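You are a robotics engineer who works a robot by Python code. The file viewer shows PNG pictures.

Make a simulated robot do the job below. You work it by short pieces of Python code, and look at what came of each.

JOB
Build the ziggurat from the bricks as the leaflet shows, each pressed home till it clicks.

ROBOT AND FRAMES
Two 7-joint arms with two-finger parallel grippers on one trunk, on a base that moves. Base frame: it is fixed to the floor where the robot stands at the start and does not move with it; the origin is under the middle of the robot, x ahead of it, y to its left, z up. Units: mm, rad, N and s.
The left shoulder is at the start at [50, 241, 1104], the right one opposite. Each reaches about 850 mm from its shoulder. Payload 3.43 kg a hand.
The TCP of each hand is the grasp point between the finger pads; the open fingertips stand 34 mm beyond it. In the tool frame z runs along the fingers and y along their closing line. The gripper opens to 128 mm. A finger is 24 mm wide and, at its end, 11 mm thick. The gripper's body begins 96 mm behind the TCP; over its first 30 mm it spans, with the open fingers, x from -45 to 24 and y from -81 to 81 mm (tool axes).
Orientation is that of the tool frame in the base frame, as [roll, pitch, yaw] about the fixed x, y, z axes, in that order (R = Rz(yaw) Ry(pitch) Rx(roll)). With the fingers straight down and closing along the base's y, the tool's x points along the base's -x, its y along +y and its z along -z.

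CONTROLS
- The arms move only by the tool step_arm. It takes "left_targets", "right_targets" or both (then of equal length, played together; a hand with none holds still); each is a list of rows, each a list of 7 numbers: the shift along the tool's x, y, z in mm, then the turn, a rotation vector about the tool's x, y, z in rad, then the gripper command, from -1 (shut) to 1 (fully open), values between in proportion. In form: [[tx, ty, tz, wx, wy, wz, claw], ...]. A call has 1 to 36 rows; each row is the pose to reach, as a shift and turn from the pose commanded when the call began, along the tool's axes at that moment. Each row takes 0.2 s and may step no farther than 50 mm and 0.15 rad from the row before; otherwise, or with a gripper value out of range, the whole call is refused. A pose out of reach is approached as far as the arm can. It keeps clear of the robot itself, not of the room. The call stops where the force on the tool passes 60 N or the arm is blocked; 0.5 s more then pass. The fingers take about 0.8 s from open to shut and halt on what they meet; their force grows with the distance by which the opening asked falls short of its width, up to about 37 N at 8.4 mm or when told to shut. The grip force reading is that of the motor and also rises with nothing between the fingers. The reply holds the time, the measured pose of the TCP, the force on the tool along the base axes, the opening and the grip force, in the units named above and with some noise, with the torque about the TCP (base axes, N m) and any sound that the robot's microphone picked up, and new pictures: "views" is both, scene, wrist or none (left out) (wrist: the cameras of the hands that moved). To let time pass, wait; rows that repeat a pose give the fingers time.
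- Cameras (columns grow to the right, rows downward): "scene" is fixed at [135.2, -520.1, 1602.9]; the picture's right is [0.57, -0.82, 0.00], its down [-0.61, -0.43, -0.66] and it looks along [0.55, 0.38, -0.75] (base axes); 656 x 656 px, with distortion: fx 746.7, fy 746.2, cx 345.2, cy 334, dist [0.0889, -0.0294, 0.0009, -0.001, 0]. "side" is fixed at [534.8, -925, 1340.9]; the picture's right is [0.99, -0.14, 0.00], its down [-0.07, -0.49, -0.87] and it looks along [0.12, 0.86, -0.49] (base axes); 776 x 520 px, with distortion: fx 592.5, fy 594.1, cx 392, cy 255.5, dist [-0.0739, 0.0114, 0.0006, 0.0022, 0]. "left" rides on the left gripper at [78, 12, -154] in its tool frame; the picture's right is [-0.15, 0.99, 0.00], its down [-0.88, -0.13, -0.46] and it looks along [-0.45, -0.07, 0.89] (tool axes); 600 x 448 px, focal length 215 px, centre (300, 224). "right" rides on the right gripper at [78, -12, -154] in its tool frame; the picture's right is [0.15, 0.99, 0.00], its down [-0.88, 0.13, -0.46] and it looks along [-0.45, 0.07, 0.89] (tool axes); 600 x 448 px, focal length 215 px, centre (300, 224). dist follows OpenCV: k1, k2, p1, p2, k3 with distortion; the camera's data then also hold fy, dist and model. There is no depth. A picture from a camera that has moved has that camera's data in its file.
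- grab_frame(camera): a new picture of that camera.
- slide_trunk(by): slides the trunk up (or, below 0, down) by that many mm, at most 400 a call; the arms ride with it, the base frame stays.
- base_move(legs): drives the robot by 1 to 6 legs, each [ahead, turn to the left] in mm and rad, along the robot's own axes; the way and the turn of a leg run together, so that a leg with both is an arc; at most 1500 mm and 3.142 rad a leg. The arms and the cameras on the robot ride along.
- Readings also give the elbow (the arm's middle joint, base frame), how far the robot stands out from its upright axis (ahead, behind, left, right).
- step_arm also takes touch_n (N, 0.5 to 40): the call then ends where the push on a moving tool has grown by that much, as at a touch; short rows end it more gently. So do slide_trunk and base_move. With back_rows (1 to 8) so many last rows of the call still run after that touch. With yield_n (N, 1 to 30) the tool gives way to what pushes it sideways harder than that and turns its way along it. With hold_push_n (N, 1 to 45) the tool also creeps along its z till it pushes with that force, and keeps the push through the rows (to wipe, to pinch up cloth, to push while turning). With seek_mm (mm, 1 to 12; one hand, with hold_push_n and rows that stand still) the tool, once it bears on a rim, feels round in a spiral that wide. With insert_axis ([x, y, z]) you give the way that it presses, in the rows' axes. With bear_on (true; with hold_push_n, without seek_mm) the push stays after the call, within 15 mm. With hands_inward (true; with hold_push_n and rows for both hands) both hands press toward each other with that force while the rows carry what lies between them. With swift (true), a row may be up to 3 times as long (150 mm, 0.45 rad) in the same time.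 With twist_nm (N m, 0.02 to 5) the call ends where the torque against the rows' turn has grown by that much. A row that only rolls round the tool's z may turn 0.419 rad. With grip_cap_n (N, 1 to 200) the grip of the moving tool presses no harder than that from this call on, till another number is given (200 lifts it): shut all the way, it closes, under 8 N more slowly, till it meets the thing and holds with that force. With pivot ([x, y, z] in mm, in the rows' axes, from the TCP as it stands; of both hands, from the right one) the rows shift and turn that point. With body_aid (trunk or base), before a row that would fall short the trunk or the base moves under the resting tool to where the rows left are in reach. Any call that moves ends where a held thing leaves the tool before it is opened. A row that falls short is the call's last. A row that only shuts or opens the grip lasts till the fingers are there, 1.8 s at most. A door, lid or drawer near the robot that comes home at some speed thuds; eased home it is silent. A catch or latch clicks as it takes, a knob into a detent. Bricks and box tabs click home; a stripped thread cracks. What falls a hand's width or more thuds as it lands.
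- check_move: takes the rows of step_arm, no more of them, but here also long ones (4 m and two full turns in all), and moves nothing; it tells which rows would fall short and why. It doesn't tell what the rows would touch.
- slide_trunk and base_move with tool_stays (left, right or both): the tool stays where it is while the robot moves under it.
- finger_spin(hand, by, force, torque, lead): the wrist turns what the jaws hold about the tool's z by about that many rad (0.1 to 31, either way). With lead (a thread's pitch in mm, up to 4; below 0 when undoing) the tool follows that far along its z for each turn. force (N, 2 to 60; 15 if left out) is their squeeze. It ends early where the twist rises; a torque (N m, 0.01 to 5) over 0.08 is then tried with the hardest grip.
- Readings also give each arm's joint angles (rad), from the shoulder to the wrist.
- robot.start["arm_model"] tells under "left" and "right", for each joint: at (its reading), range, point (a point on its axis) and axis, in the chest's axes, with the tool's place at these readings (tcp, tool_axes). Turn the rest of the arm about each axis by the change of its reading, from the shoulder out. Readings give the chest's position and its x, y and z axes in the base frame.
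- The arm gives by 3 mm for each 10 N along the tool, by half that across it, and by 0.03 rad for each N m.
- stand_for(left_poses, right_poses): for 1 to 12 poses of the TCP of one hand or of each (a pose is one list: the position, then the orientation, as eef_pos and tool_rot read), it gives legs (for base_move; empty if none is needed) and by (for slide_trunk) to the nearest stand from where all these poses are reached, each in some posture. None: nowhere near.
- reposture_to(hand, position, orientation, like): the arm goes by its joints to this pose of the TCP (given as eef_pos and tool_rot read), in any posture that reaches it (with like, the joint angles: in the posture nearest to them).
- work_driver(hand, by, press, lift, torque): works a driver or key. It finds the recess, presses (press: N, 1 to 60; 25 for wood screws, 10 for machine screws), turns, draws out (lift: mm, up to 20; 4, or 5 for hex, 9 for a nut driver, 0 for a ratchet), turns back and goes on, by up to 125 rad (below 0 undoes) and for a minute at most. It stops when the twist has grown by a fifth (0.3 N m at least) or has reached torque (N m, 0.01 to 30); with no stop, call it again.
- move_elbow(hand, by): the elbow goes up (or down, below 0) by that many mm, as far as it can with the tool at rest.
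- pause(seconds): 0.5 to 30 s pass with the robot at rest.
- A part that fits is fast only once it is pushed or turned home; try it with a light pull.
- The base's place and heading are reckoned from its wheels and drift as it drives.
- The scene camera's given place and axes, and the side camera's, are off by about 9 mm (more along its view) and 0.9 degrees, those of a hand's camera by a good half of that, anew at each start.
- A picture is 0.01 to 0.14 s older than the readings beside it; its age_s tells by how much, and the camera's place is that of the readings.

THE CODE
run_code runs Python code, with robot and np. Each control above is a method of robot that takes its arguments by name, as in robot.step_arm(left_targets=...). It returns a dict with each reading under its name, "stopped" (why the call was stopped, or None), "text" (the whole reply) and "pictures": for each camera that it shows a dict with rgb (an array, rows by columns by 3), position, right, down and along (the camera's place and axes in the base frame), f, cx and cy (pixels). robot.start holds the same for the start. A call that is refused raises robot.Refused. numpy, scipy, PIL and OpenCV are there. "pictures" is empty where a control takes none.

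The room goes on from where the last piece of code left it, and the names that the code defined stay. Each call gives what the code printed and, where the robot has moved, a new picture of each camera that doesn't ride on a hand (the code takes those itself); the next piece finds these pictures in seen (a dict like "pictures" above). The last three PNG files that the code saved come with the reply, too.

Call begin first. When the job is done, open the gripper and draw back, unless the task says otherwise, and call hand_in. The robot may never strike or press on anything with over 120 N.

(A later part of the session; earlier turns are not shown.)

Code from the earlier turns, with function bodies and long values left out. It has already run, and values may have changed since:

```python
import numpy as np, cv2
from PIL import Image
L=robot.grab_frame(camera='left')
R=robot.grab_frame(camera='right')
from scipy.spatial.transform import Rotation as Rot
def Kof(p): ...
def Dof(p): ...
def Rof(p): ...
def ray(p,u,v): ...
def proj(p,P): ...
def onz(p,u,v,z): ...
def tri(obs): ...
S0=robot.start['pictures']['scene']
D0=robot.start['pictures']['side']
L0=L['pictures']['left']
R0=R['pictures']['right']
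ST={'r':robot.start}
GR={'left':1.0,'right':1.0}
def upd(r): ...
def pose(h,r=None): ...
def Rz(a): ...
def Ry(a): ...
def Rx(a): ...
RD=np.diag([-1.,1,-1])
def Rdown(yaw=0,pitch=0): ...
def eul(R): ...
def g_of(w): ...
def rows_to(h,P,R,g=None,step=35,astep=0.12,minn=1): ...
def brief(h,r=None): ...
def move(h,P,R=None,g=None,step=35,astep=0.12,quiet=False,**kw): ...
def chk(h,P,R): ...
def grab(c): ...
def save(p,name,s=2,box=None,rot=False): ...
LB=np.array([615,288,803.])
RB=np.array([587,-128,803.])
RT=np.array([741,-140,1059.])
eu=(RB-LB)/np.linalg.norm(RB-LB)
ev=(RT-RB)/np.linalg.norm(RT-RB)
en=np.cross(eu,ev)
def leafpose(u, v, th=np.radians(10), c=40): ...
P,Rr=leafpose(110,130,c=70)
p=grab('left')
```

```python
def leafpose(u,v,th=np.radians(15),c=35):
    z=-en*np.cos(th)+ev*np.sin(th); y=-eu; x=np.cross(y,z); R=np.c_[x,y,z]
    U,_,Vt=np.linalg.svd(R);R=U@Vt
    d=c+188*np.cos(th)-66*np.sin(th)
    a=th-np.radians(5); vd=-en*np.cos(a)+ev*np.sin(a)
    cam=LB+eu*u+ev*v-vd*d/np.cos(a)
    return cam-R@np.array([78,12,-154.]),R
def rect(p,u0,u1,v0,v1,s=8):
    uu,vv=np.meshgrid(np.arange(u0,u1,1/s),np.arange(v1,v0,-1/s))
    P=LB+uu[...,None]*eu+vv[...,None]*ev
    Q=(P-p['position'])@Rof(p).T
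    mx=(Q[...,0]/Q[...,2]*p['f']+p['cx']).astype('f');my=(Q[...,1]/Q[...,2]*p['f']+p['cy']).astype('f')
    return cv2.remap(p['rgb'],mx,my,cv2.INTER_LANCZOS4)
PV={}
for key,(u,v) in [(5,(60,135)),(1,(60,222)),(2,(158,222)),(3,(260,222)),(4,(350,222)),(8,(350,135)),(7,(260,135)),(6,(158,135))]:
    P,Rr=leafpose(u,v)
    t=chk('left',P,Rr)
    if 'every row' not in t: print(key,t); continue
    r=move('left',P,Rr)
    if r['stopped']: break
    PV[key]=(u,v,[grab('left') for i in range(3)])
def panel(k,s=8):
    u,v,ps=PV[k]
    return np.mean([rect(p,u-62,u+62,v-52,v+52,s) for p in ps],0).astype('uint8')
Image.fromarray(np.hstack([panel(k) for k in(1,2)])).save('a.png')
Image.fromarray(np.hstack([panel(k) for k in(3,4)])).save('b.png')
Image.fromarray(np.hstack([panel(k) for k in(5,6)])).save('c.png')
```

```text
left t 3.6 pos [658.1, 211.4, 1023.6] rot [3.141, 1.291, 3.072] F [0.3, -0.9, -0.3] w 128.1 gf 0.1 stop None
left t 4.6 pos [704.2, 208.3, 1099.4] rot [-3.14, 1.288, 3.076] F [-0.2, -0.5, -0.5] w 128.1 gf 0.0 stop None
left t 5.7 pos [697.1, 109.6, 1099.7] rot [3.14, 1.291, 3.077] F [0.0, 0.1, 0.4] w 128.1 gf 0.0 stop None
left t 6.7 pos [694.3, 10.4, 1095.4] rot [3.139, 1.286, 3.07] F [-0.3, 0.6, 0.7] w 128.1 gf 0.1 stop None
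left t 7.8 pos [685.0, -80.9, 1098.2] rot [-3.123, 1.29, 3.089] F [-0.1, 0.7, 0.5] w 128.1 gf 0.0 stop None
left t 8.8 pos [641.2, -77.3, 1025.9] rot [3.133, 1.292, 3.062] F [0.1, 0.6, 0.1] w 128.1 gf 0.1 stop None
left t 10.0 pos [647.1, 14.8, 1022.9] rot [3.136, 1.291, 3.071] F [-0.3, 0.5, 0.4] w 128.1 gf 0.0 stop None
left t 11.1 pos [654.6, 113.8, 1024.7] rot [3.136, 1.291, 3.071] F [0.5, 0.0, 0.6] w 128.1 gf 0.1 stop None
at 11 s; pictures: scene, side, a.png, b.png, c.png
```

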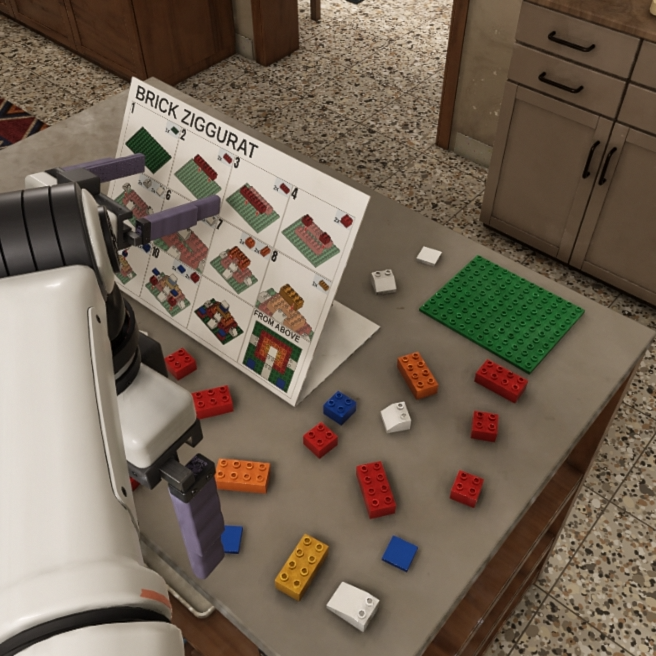

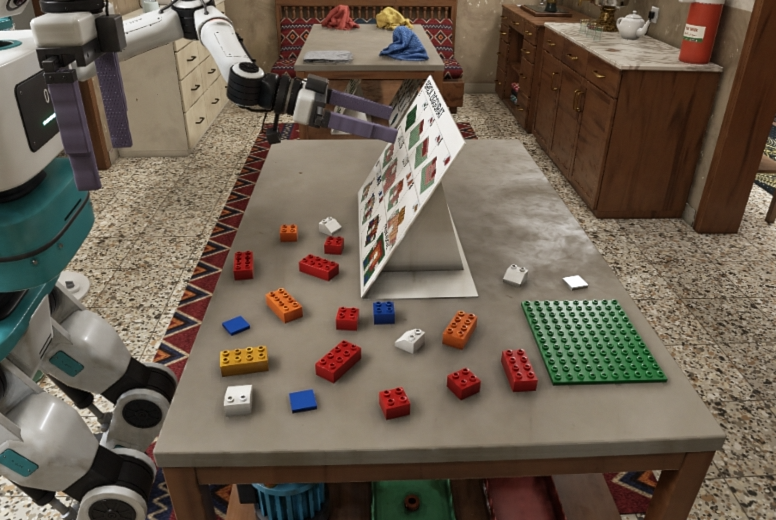

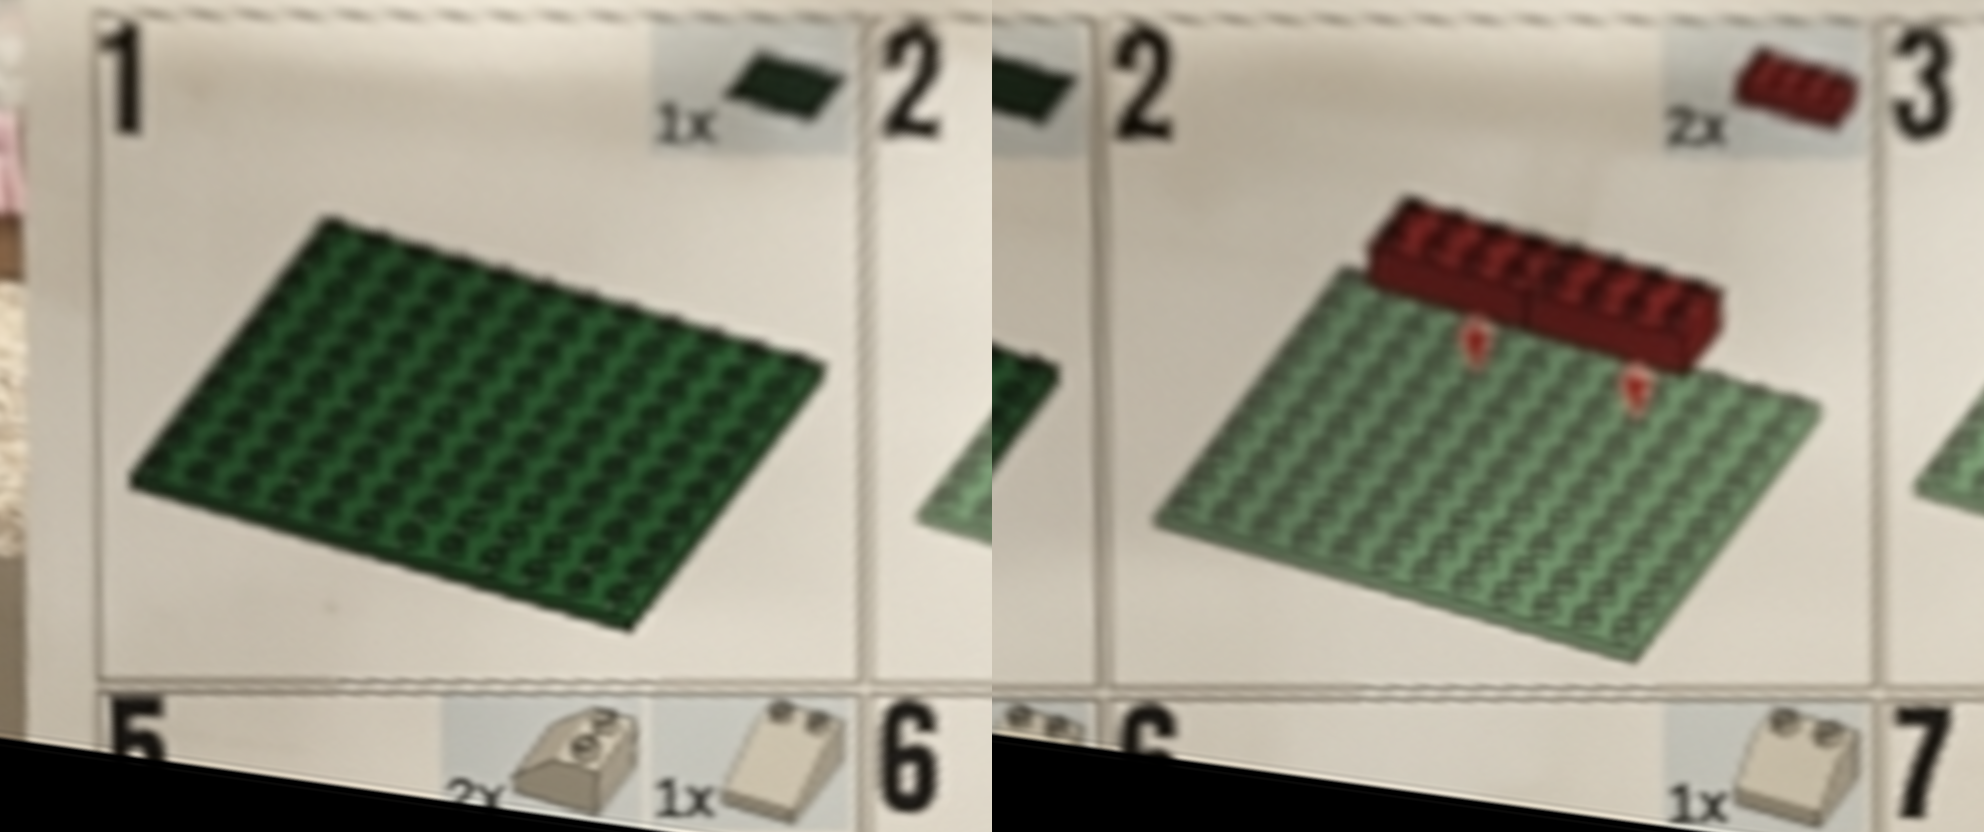

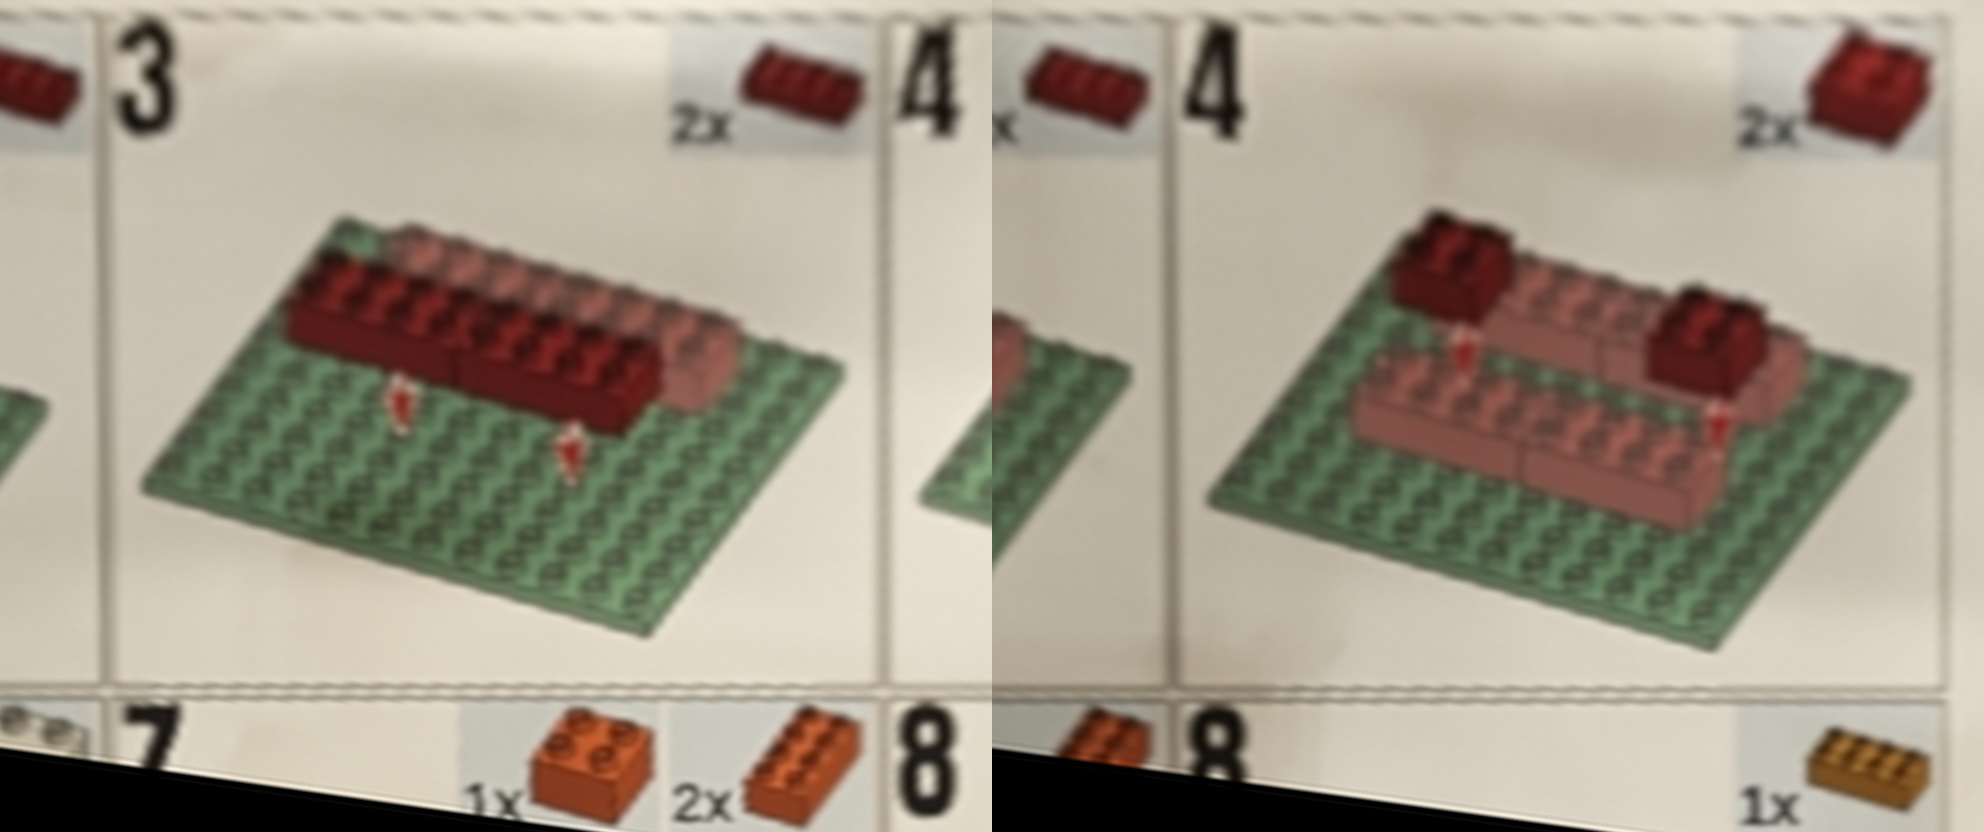

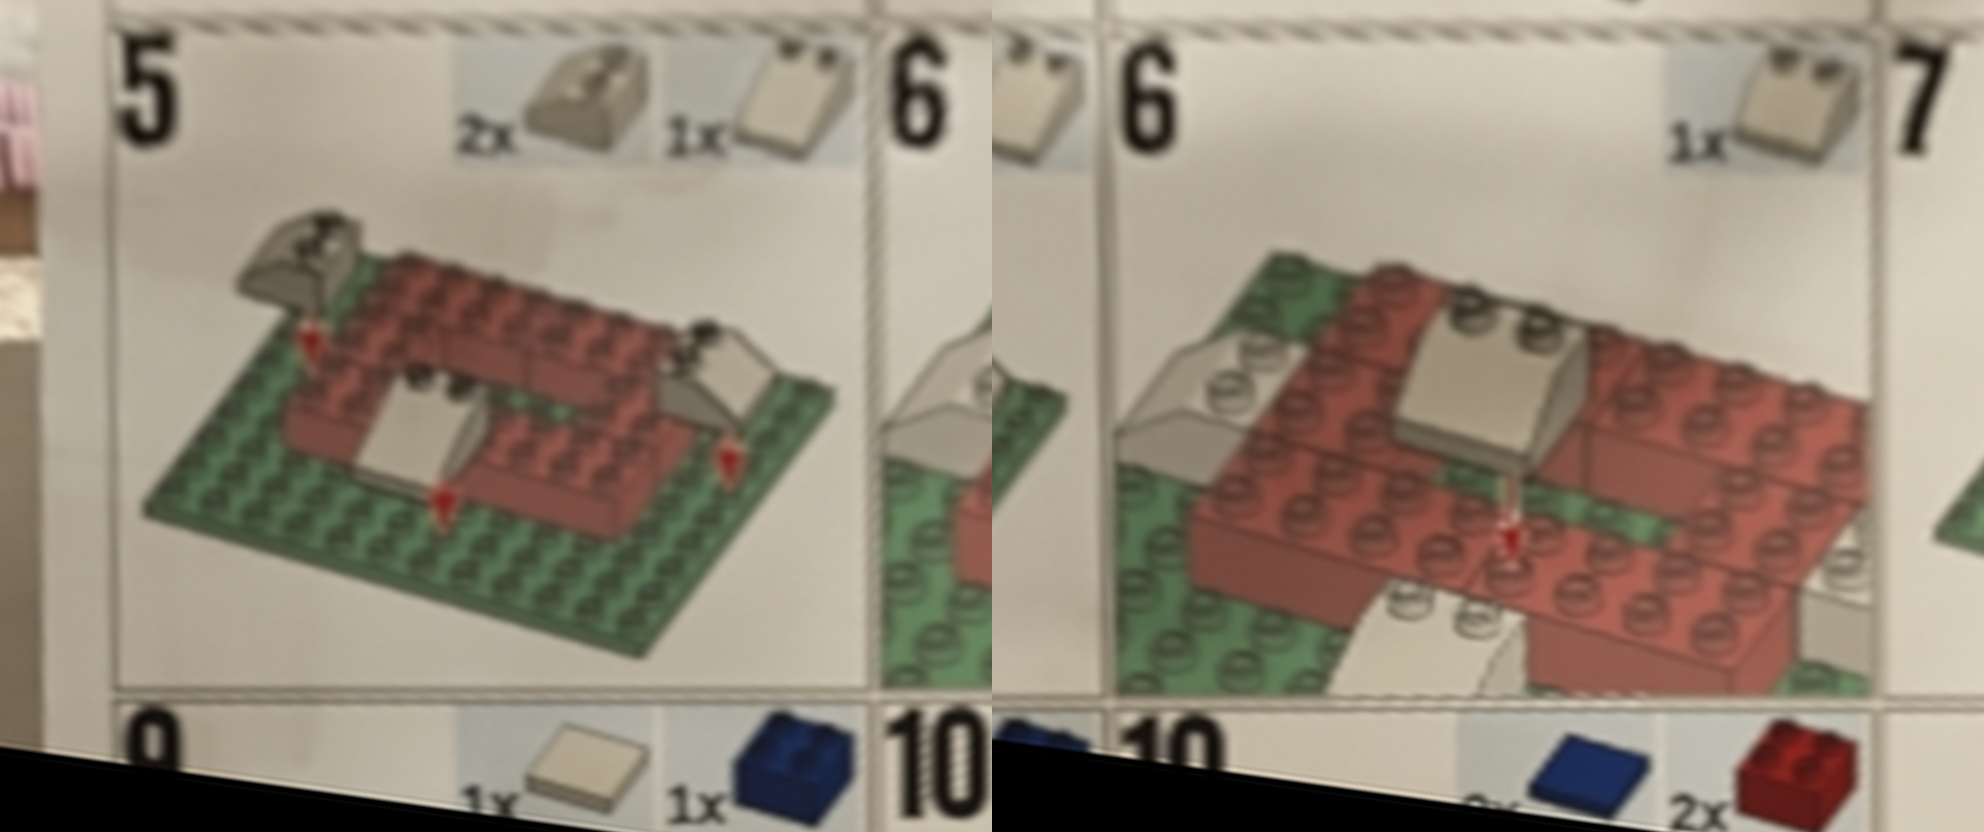

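```python
for key,(u,v) in [(10,(158,42)),(9,(60,42)),(11,(260,42)),(12,(355,42))]:
    P,Rr=leafpose(u,v)
    t=chk('left',P,Rr)
    if 'every row' not in t: print(key,t); continue
    r=move('left',P,Rr)
    if r['stopped']: break
    PV[key]=(u,v,[grab('left') for i in range(3)])
Image.fromarray(np.hstack([panel(k) for k in(7,8)])).save('a.png')
Image.fromarray(np.hstack([panel(k) for k in(9,10)])).save('b.png')
Image.fromarray(np.hstack([panel(k) for k in(11,12)])).save('c.png')
```

```text
10 left hand would fall short: row 2 (row 2: joint 3, 5 at its end (1 is at the shoulder); short by 13.0 mm and 0.017 rad; another posture of the arm reaches the last pose; with body_aid the robot looks for a place from which the rows are in reach)
9 left hand would fall short: row 2, 3 (row 2: joint 3, 5 at its end (1 is at the shoulder); short by 44.0 mm and 0.017 rad; another posture of the arm reaches the last pose; with body_aid the robot looks for a place from which the rows are in reach)
left t 12.3 pos [596.7, 14.6, 940.5] rot [-3.127, 1.292, 3.088] F [-0.7, 0.4, 0.2] w 128.1 gf 0.1 stop None
left t 13.3 pos [592.4, -77.8, 947.2] rot [-3.132, 1.288, 3.086] F [0.0, -0.2, 0.4] w 128.1 gf 0.0 stop None
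Traceback (most recent call last):
  File "code6", line 10, in <module>
    Image.fromarray(np.hstack([panel(k) for k in(9,10)])).save('b.png')
                               ~~~~~^^^
  File "code5", line 24, in panel
    u,v,ps=PV[k]
           ~~^^^
KeyError: 9
at 13 s; pictures: scene, side, a.png
```

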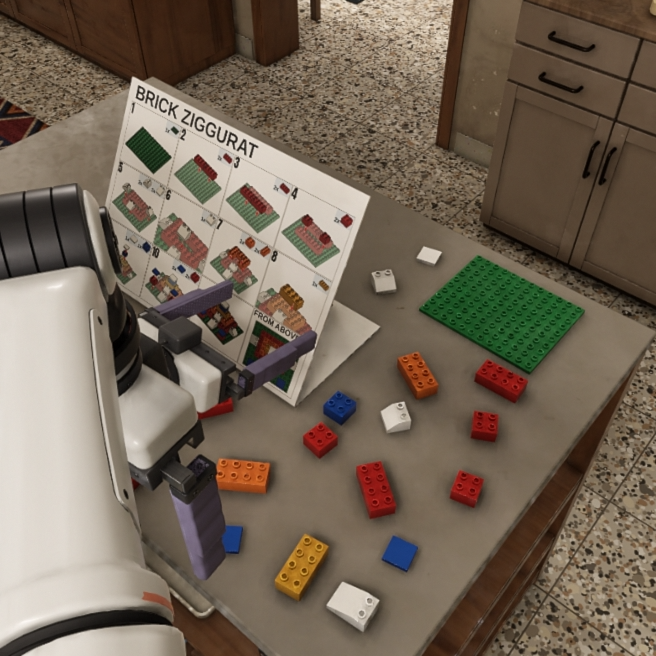

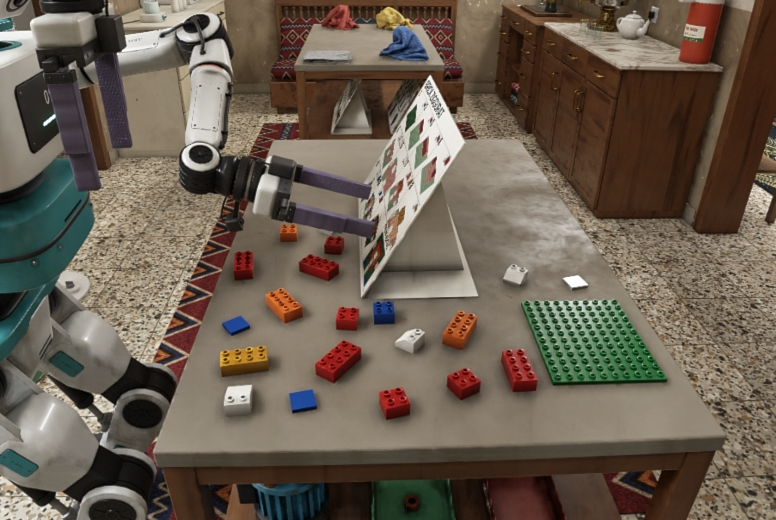

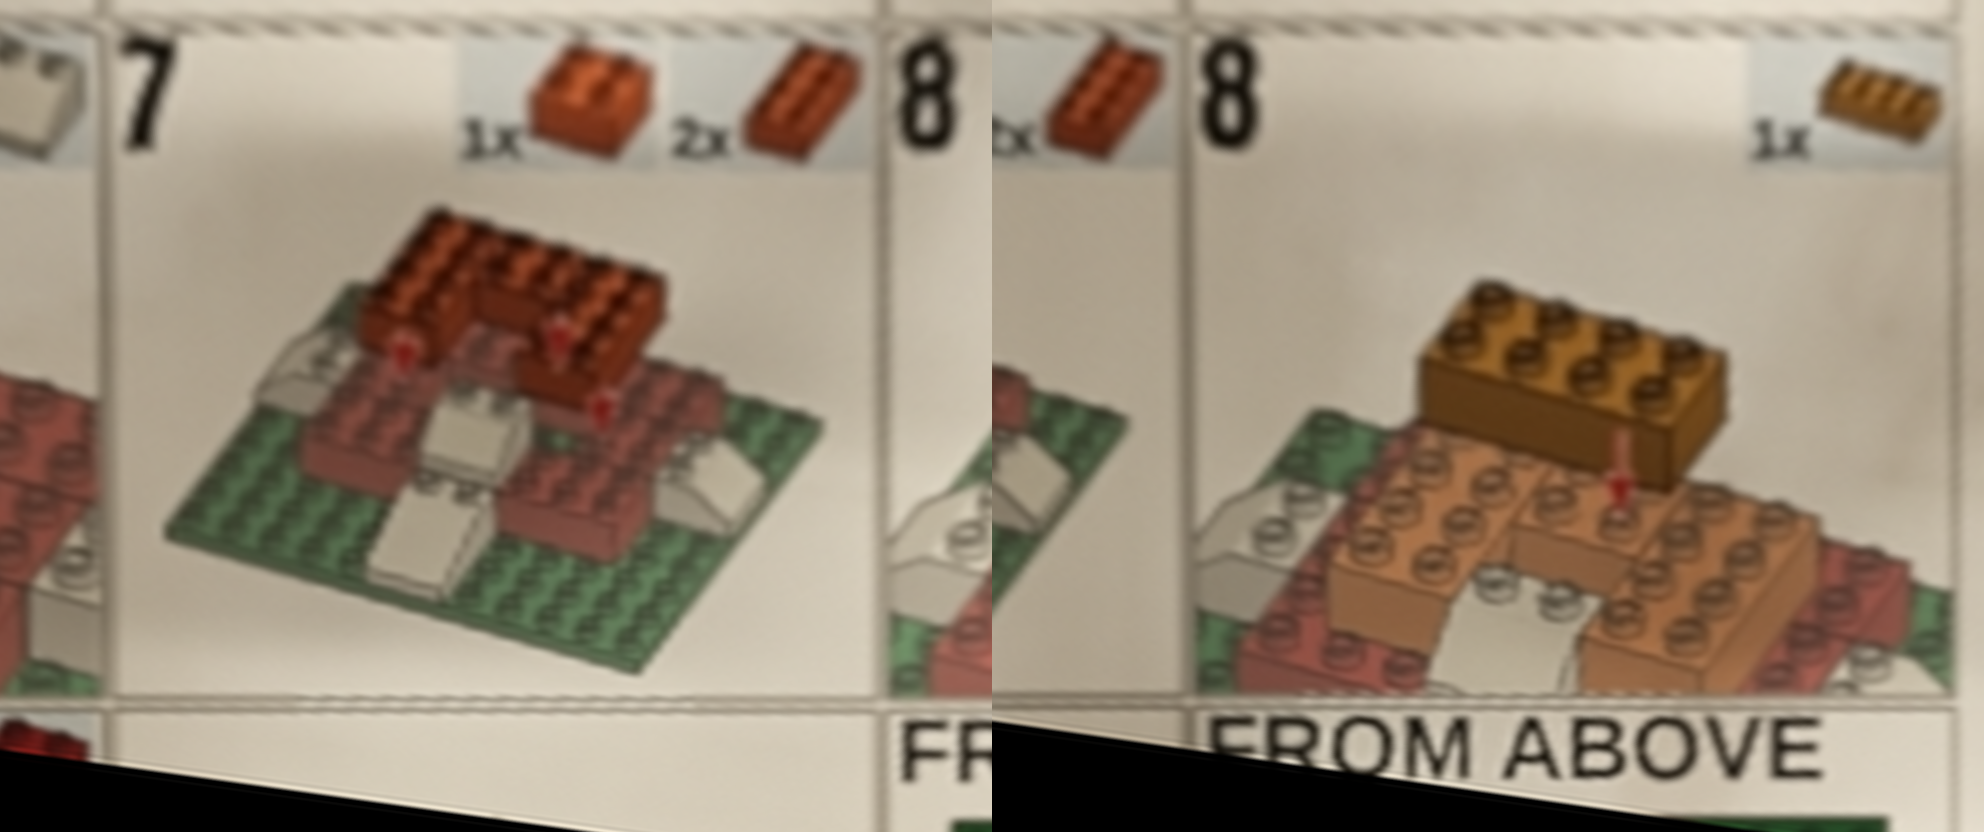

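```python
for key,(u,v) in [(10,(158,42)),(9,(70,42))]:
  for th in (15,5,-5,-12):
    P,Rr=leafpose(u,v,th=np.radians(th),c=30)
    t=chk('left',P,Rr)
    if 'every row' not in t: print(key,th,t[:100]); continue
    r=move('left',P,Rr)
    PV[key]=(u,v,[grab('left') for i in range(3)]); break
Image.fromarray(np.hstack([panel(k) for k in(11,12)])).save('c.png')
Image.fromarray(np.hstack([panel(k) for k in(9,10)])).save('b.png')
```

```text
10 15 left hand would fall short: row 4 (row 4: joint 3, 5 at its end (1 is at the shoulder); short by 15.
left t 14.9 pos [619.4, 118.9, 953.3] rot [3.138, 1.119, 3.058] F [0.0, -0.1, -0.4] w 128.1 gf 0.1 stop None
9 15 left hand would fall short: row 2 (row 2: joint 3, 5 at its end (1 is at the shoulder); short by 45.
left t 15.9 pos [620.7, 204.0, 949.1] rot [-3.136, 1.11, 3.081] F [0.1, -0.4, -1.1] w 128.1 gf 0.0 stop None
at 16 s; pictures: scene, side, c.png, b.png
```

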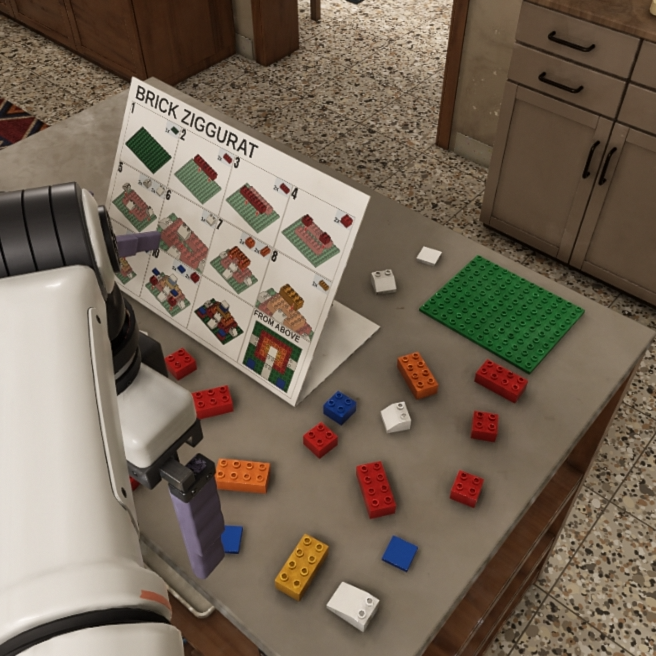

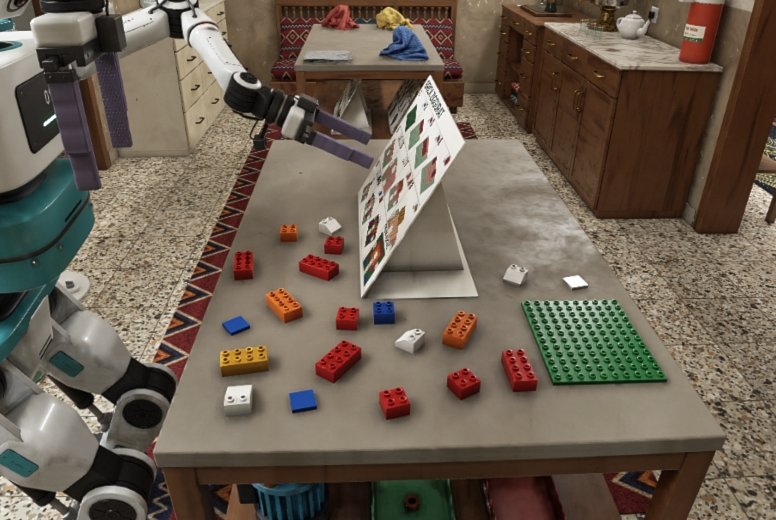

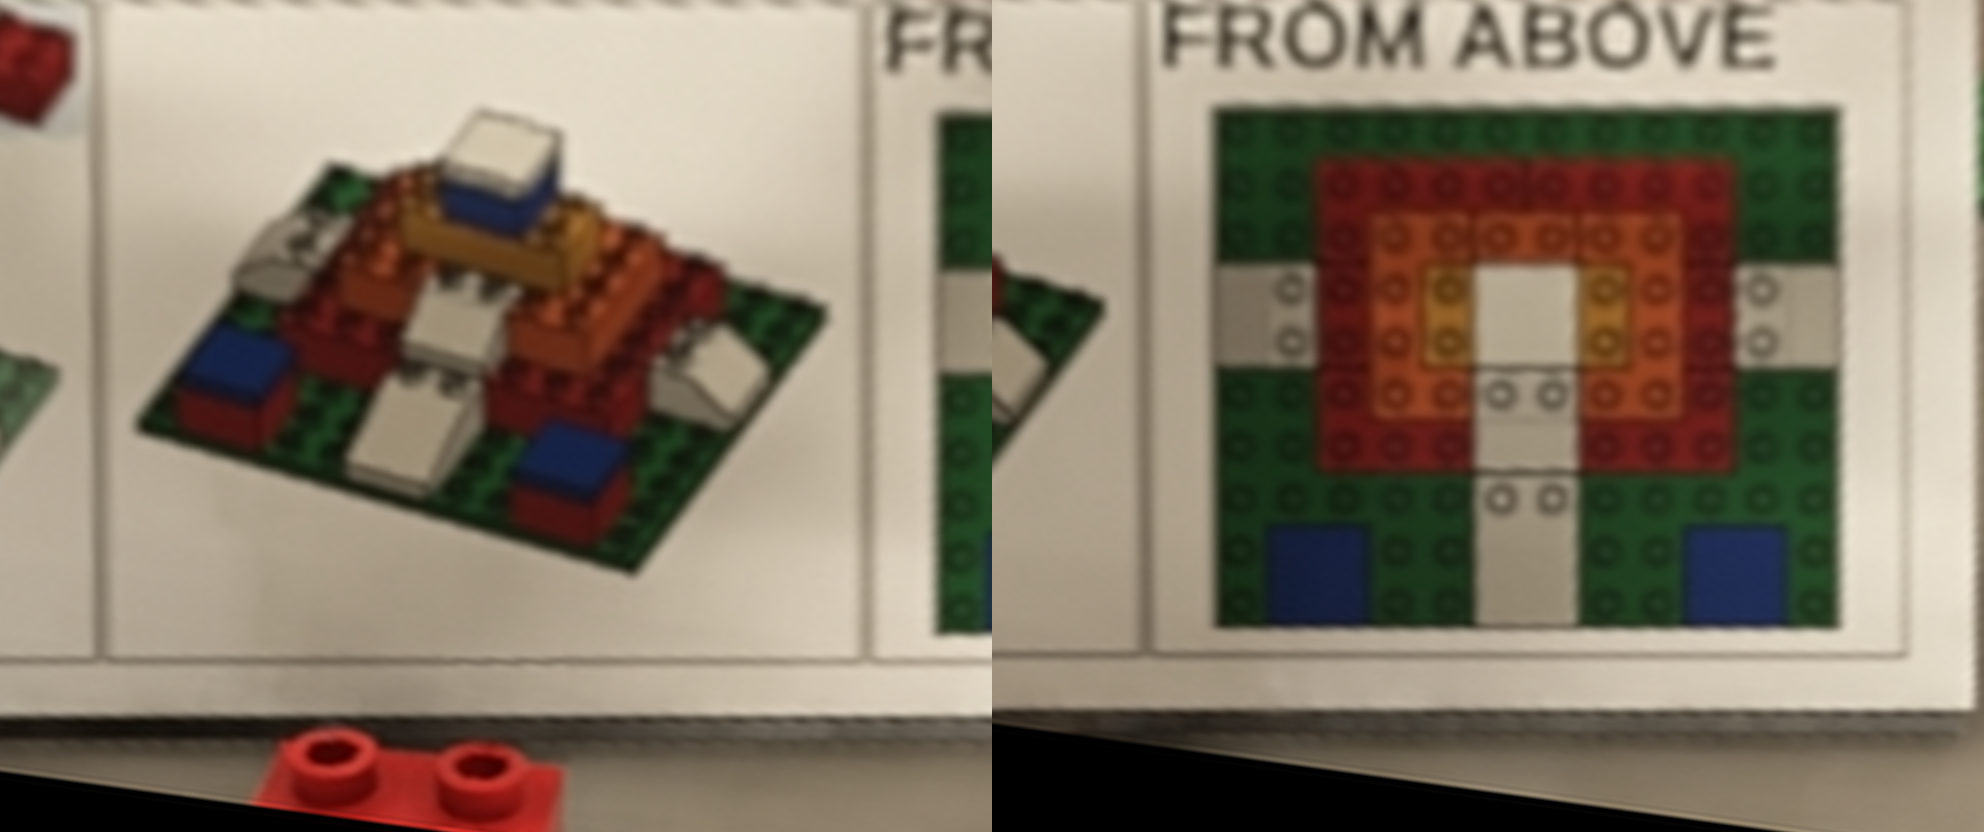

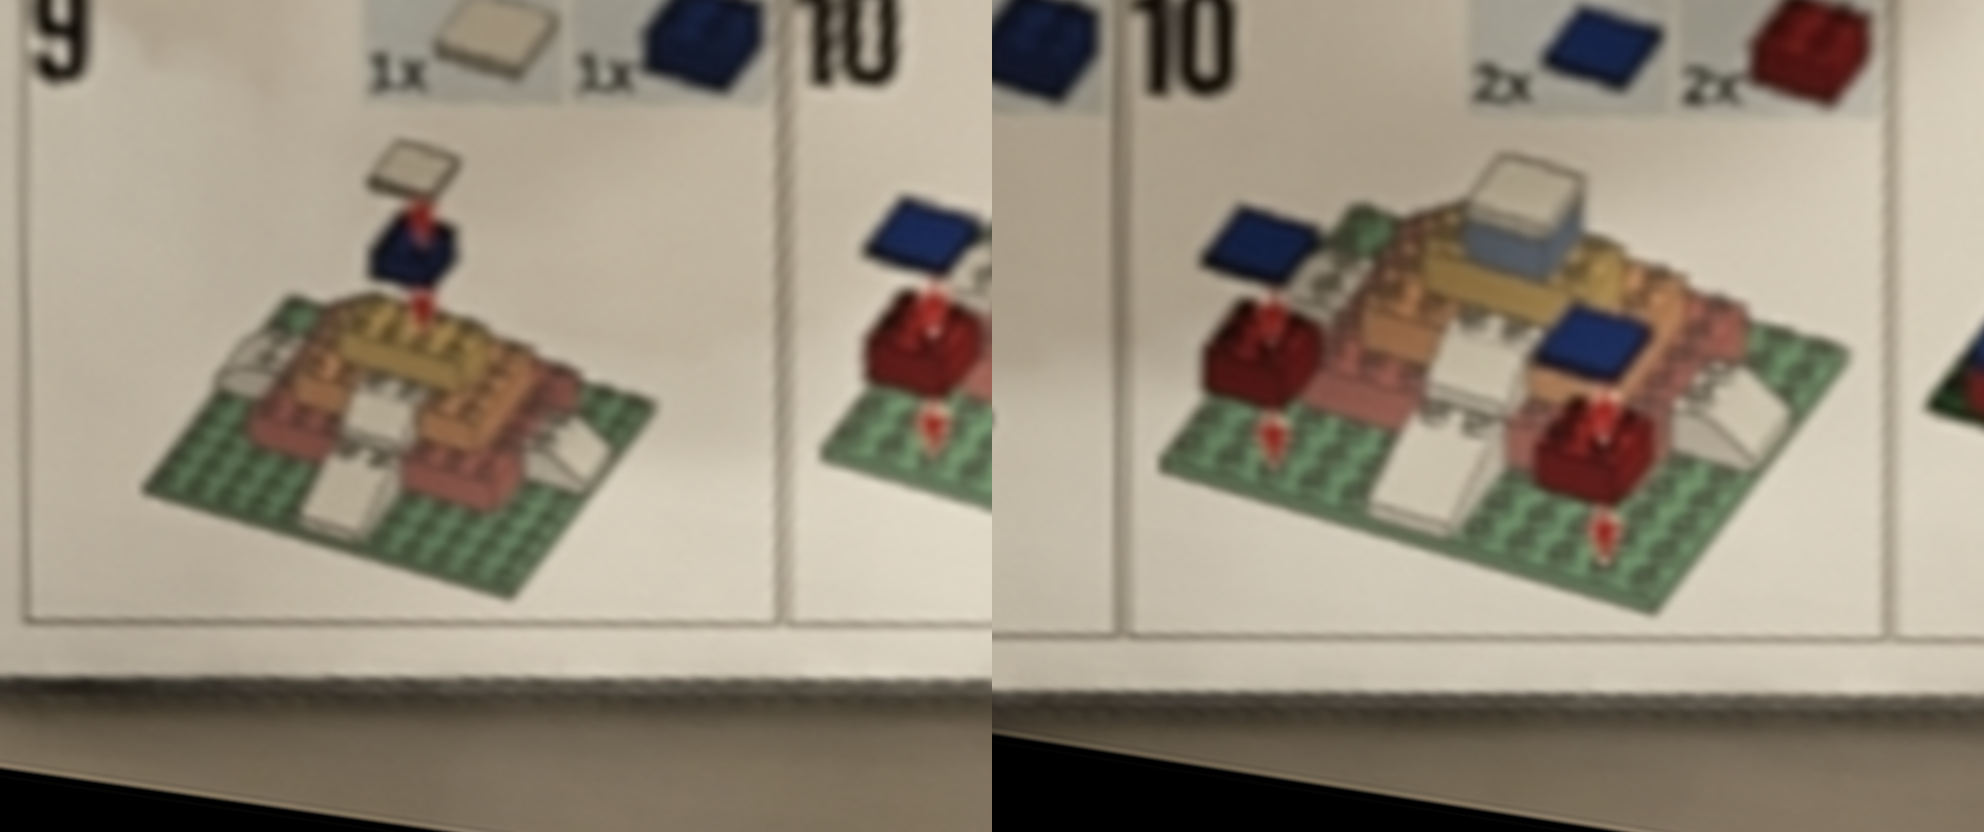

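```python
p,Rr=pose('left')
move('left',p+[-60,0,90],Rr)
print(chk('left',[400,230,1090],Rdown()))
move('left',[400,230,1090],Rdown())
print(ST['r']['text'])
p=R0
for n,uv in dict(leg1=(105,107),leg2=(119,204),wheelR=(322,47),wheelR2=(335,108),wheelL=(410,122),tleg=(267,135)).items():
    print(n,onz(p,*uv,0))
for n,uv in dict(c=(214,160),e=(599,246),e2=(207,270)).items(): print(n,onz(p,*uv,800))
for yaw,pitch in [(-0.8,0.6),(-1.2,0.7)]:
    print(chk('right',[300,-500,1150],Rdown(yaw,pitch)))
```

```text
left t 17.1 pos [561.3, 205.0, 1039.2] rot [-3.137, 1.11, 3.082] F [-0.1, -0.2, 0.2] w 128.1 gf 0.1 stop None
every row is in reach
left t 19.7 pos [398.6, 226.8, 1088.7] rot [3.136, -0.002, -3.141] F [-0.3, -0.3, 0.4] w 128.1 gf 0.1 stop None
t: 19.7
left_eef_pos: [398.6, 226.8, 1088.7]
left_tool_rot: [3.136, -0.002, -3.141]
left_force: [-0.3, -0.3, 0.4]
left_torque: [-0.01, 0.08, -0.03]
left_gripper_width: 128.1
left_gripper_force: 0.1
left_joint angles: [2.436, 0.794, -1.965, 1.784, -0.953, 1.71, -2.229]
left_elbow: [206.6, 444.0, 1272.9]
right_eef_pos: [292.2, -232.1, 1118.2]
right_tool_rot: [-3.141, 0.001, 3.139]
right_force: [0.2, -0.1, -0.3]
right_torque: [0.0, 0.02, -0.02]
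right_gripper_width: 128.0
right_gripper_force: 0.1
right_joint angles: [-0.168, 2.309, 0.84, 2.059, -0.66, 1.641, -2.227]
right_elbow: [101.5, -461.2, 1318.1]
left joints allow a turn about the tool's z of: [0.873, -5.411]
trunk travel left (down, up): [-275.0, 126.0]
robot x, y, heading: [1.1, 3.0, 0.006]
stands out: [447.0, 280.0, 520.0, 533.0]
chest position: [0.9, -0.8, 1104.1]
chest axes: [[1.0, 0.0, -0.0001], [0.0, 1.0, 0.0], [0.0001, 0.0, 1.0]]
leg1 [  331.93 -1246.15     0.  ]
leg2 [  885.46 -1300.76     0.  ]
wheelR [ -73.64 -179.92    0.  ]
wheelR2 [162.89 -65.     0.  ]
wheelL [169.05 345.78   0.  ]
tleg [ 344.42 -404.86    0.  ]
c [ 328.3  -410.96  800.  ]
e [404.55 572.25 800.  ]
e2 [ 632.36 -440.47  800.  ]
every row is in reach
every row is in reach
at 20 s; pictures: scene, side
```

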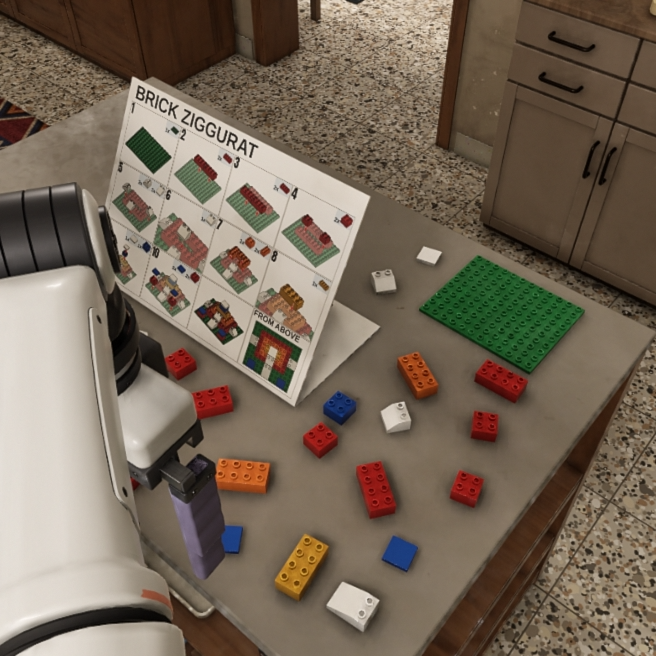

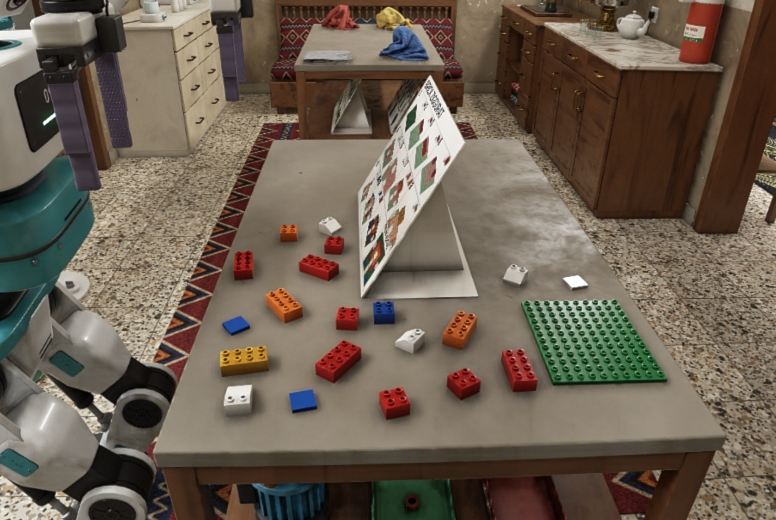

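```python
SV=[]
move('right',[300,-560,1150],Rdown(-1.2,0.7))
SV.append(grab('right'))
print(chk('right',[330,-700,1150],Rdown(-0.5,0.2)))
move('right',[330,-700,1150],Rdown(-0.5,0.2))
SV.append(grab('right'))
save(SV[0],'a.png',2.5,box=(0,0,600,320));save(SV[1],'b.png',2.5,box=(0,0,600,320))
print(ST['r']['text'])
```

```text
right t 22.6 pos [300.8, -560.6, 1147.7] rot [-3.14, 0.699, 1.945] F [0.3, -0.3, 0.2] w 128.0 gf 0.0 stop None
right hand would fall short: row 6 (row 6: joint 7 at its end (1 is at the shoulder); short by 15.0 mm and 0.087 rad; another posture of the arm reaches the last pose; with body_aid the robot looks for a place from which the rows are in reach)
right t 24.6 pos [325.8, -685.3, 1152.8] rot [-3.126, 0.256, 2.567] F [0.2, -0.6, -0.2] w 128.0 gf 0.0 stop None
t: 24.6
left_eef_pos: [398.9, 226.9, 1088.8]
left_tool_rot: [3.136, -0.001, -3.141]
left_force: [-0.1, -1.0, -0.7]
left_torque: [-0.05, 0.04, 0.0]
left_gripper_width: 128.1
left_gripper_force: 0.0
left_joint angles: [2.436, 0.792, -1.963, 1.782, -0.955, 1.712, -2.229]
left_elbow: [203.9, 450.6, 1273.6]
right_eef_pos: [325.8, -685.3, 1152.8]
right_tool_rot: [-3.126, 0.256, 2.567]
right_force: [0.2, -0.6, -0.2]
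right_torque: [-0.03, 0.0, -0.01]
right_gripper_width: 128.0
right_gripper_force: 0.0
right_joint angles: [0.159, 1.972, 0.216, 1.079, -1.422, 1.834, -3.012]
right_elbow: [51.5, -522.4, 1230.7]
right hand out of reach, approached as far as the arm can: row 8 (row 8: joint 7 at its end (1 is at the shoulder); short by 16.0 mm and 0.087 rad)
right joints allow a turn about the tool's z of: [6.109, 0.0]
trunk travel left (down, up): [-275.0, 126.0]
robot x, y, heading: [1.1, 3.0, 0.006]
stands out: [447.0, 280.0, 520.0, 759.0]
chest position: [0.5, 0.6, 1103.6]
chest axes: [[1.0, 0.0, 0.0001], [0.0, 1.0, -0.0003], [-0.0001, 0.0003, 1.0]]
at 25 s; pictures: scene, side, a.png, b.png
```

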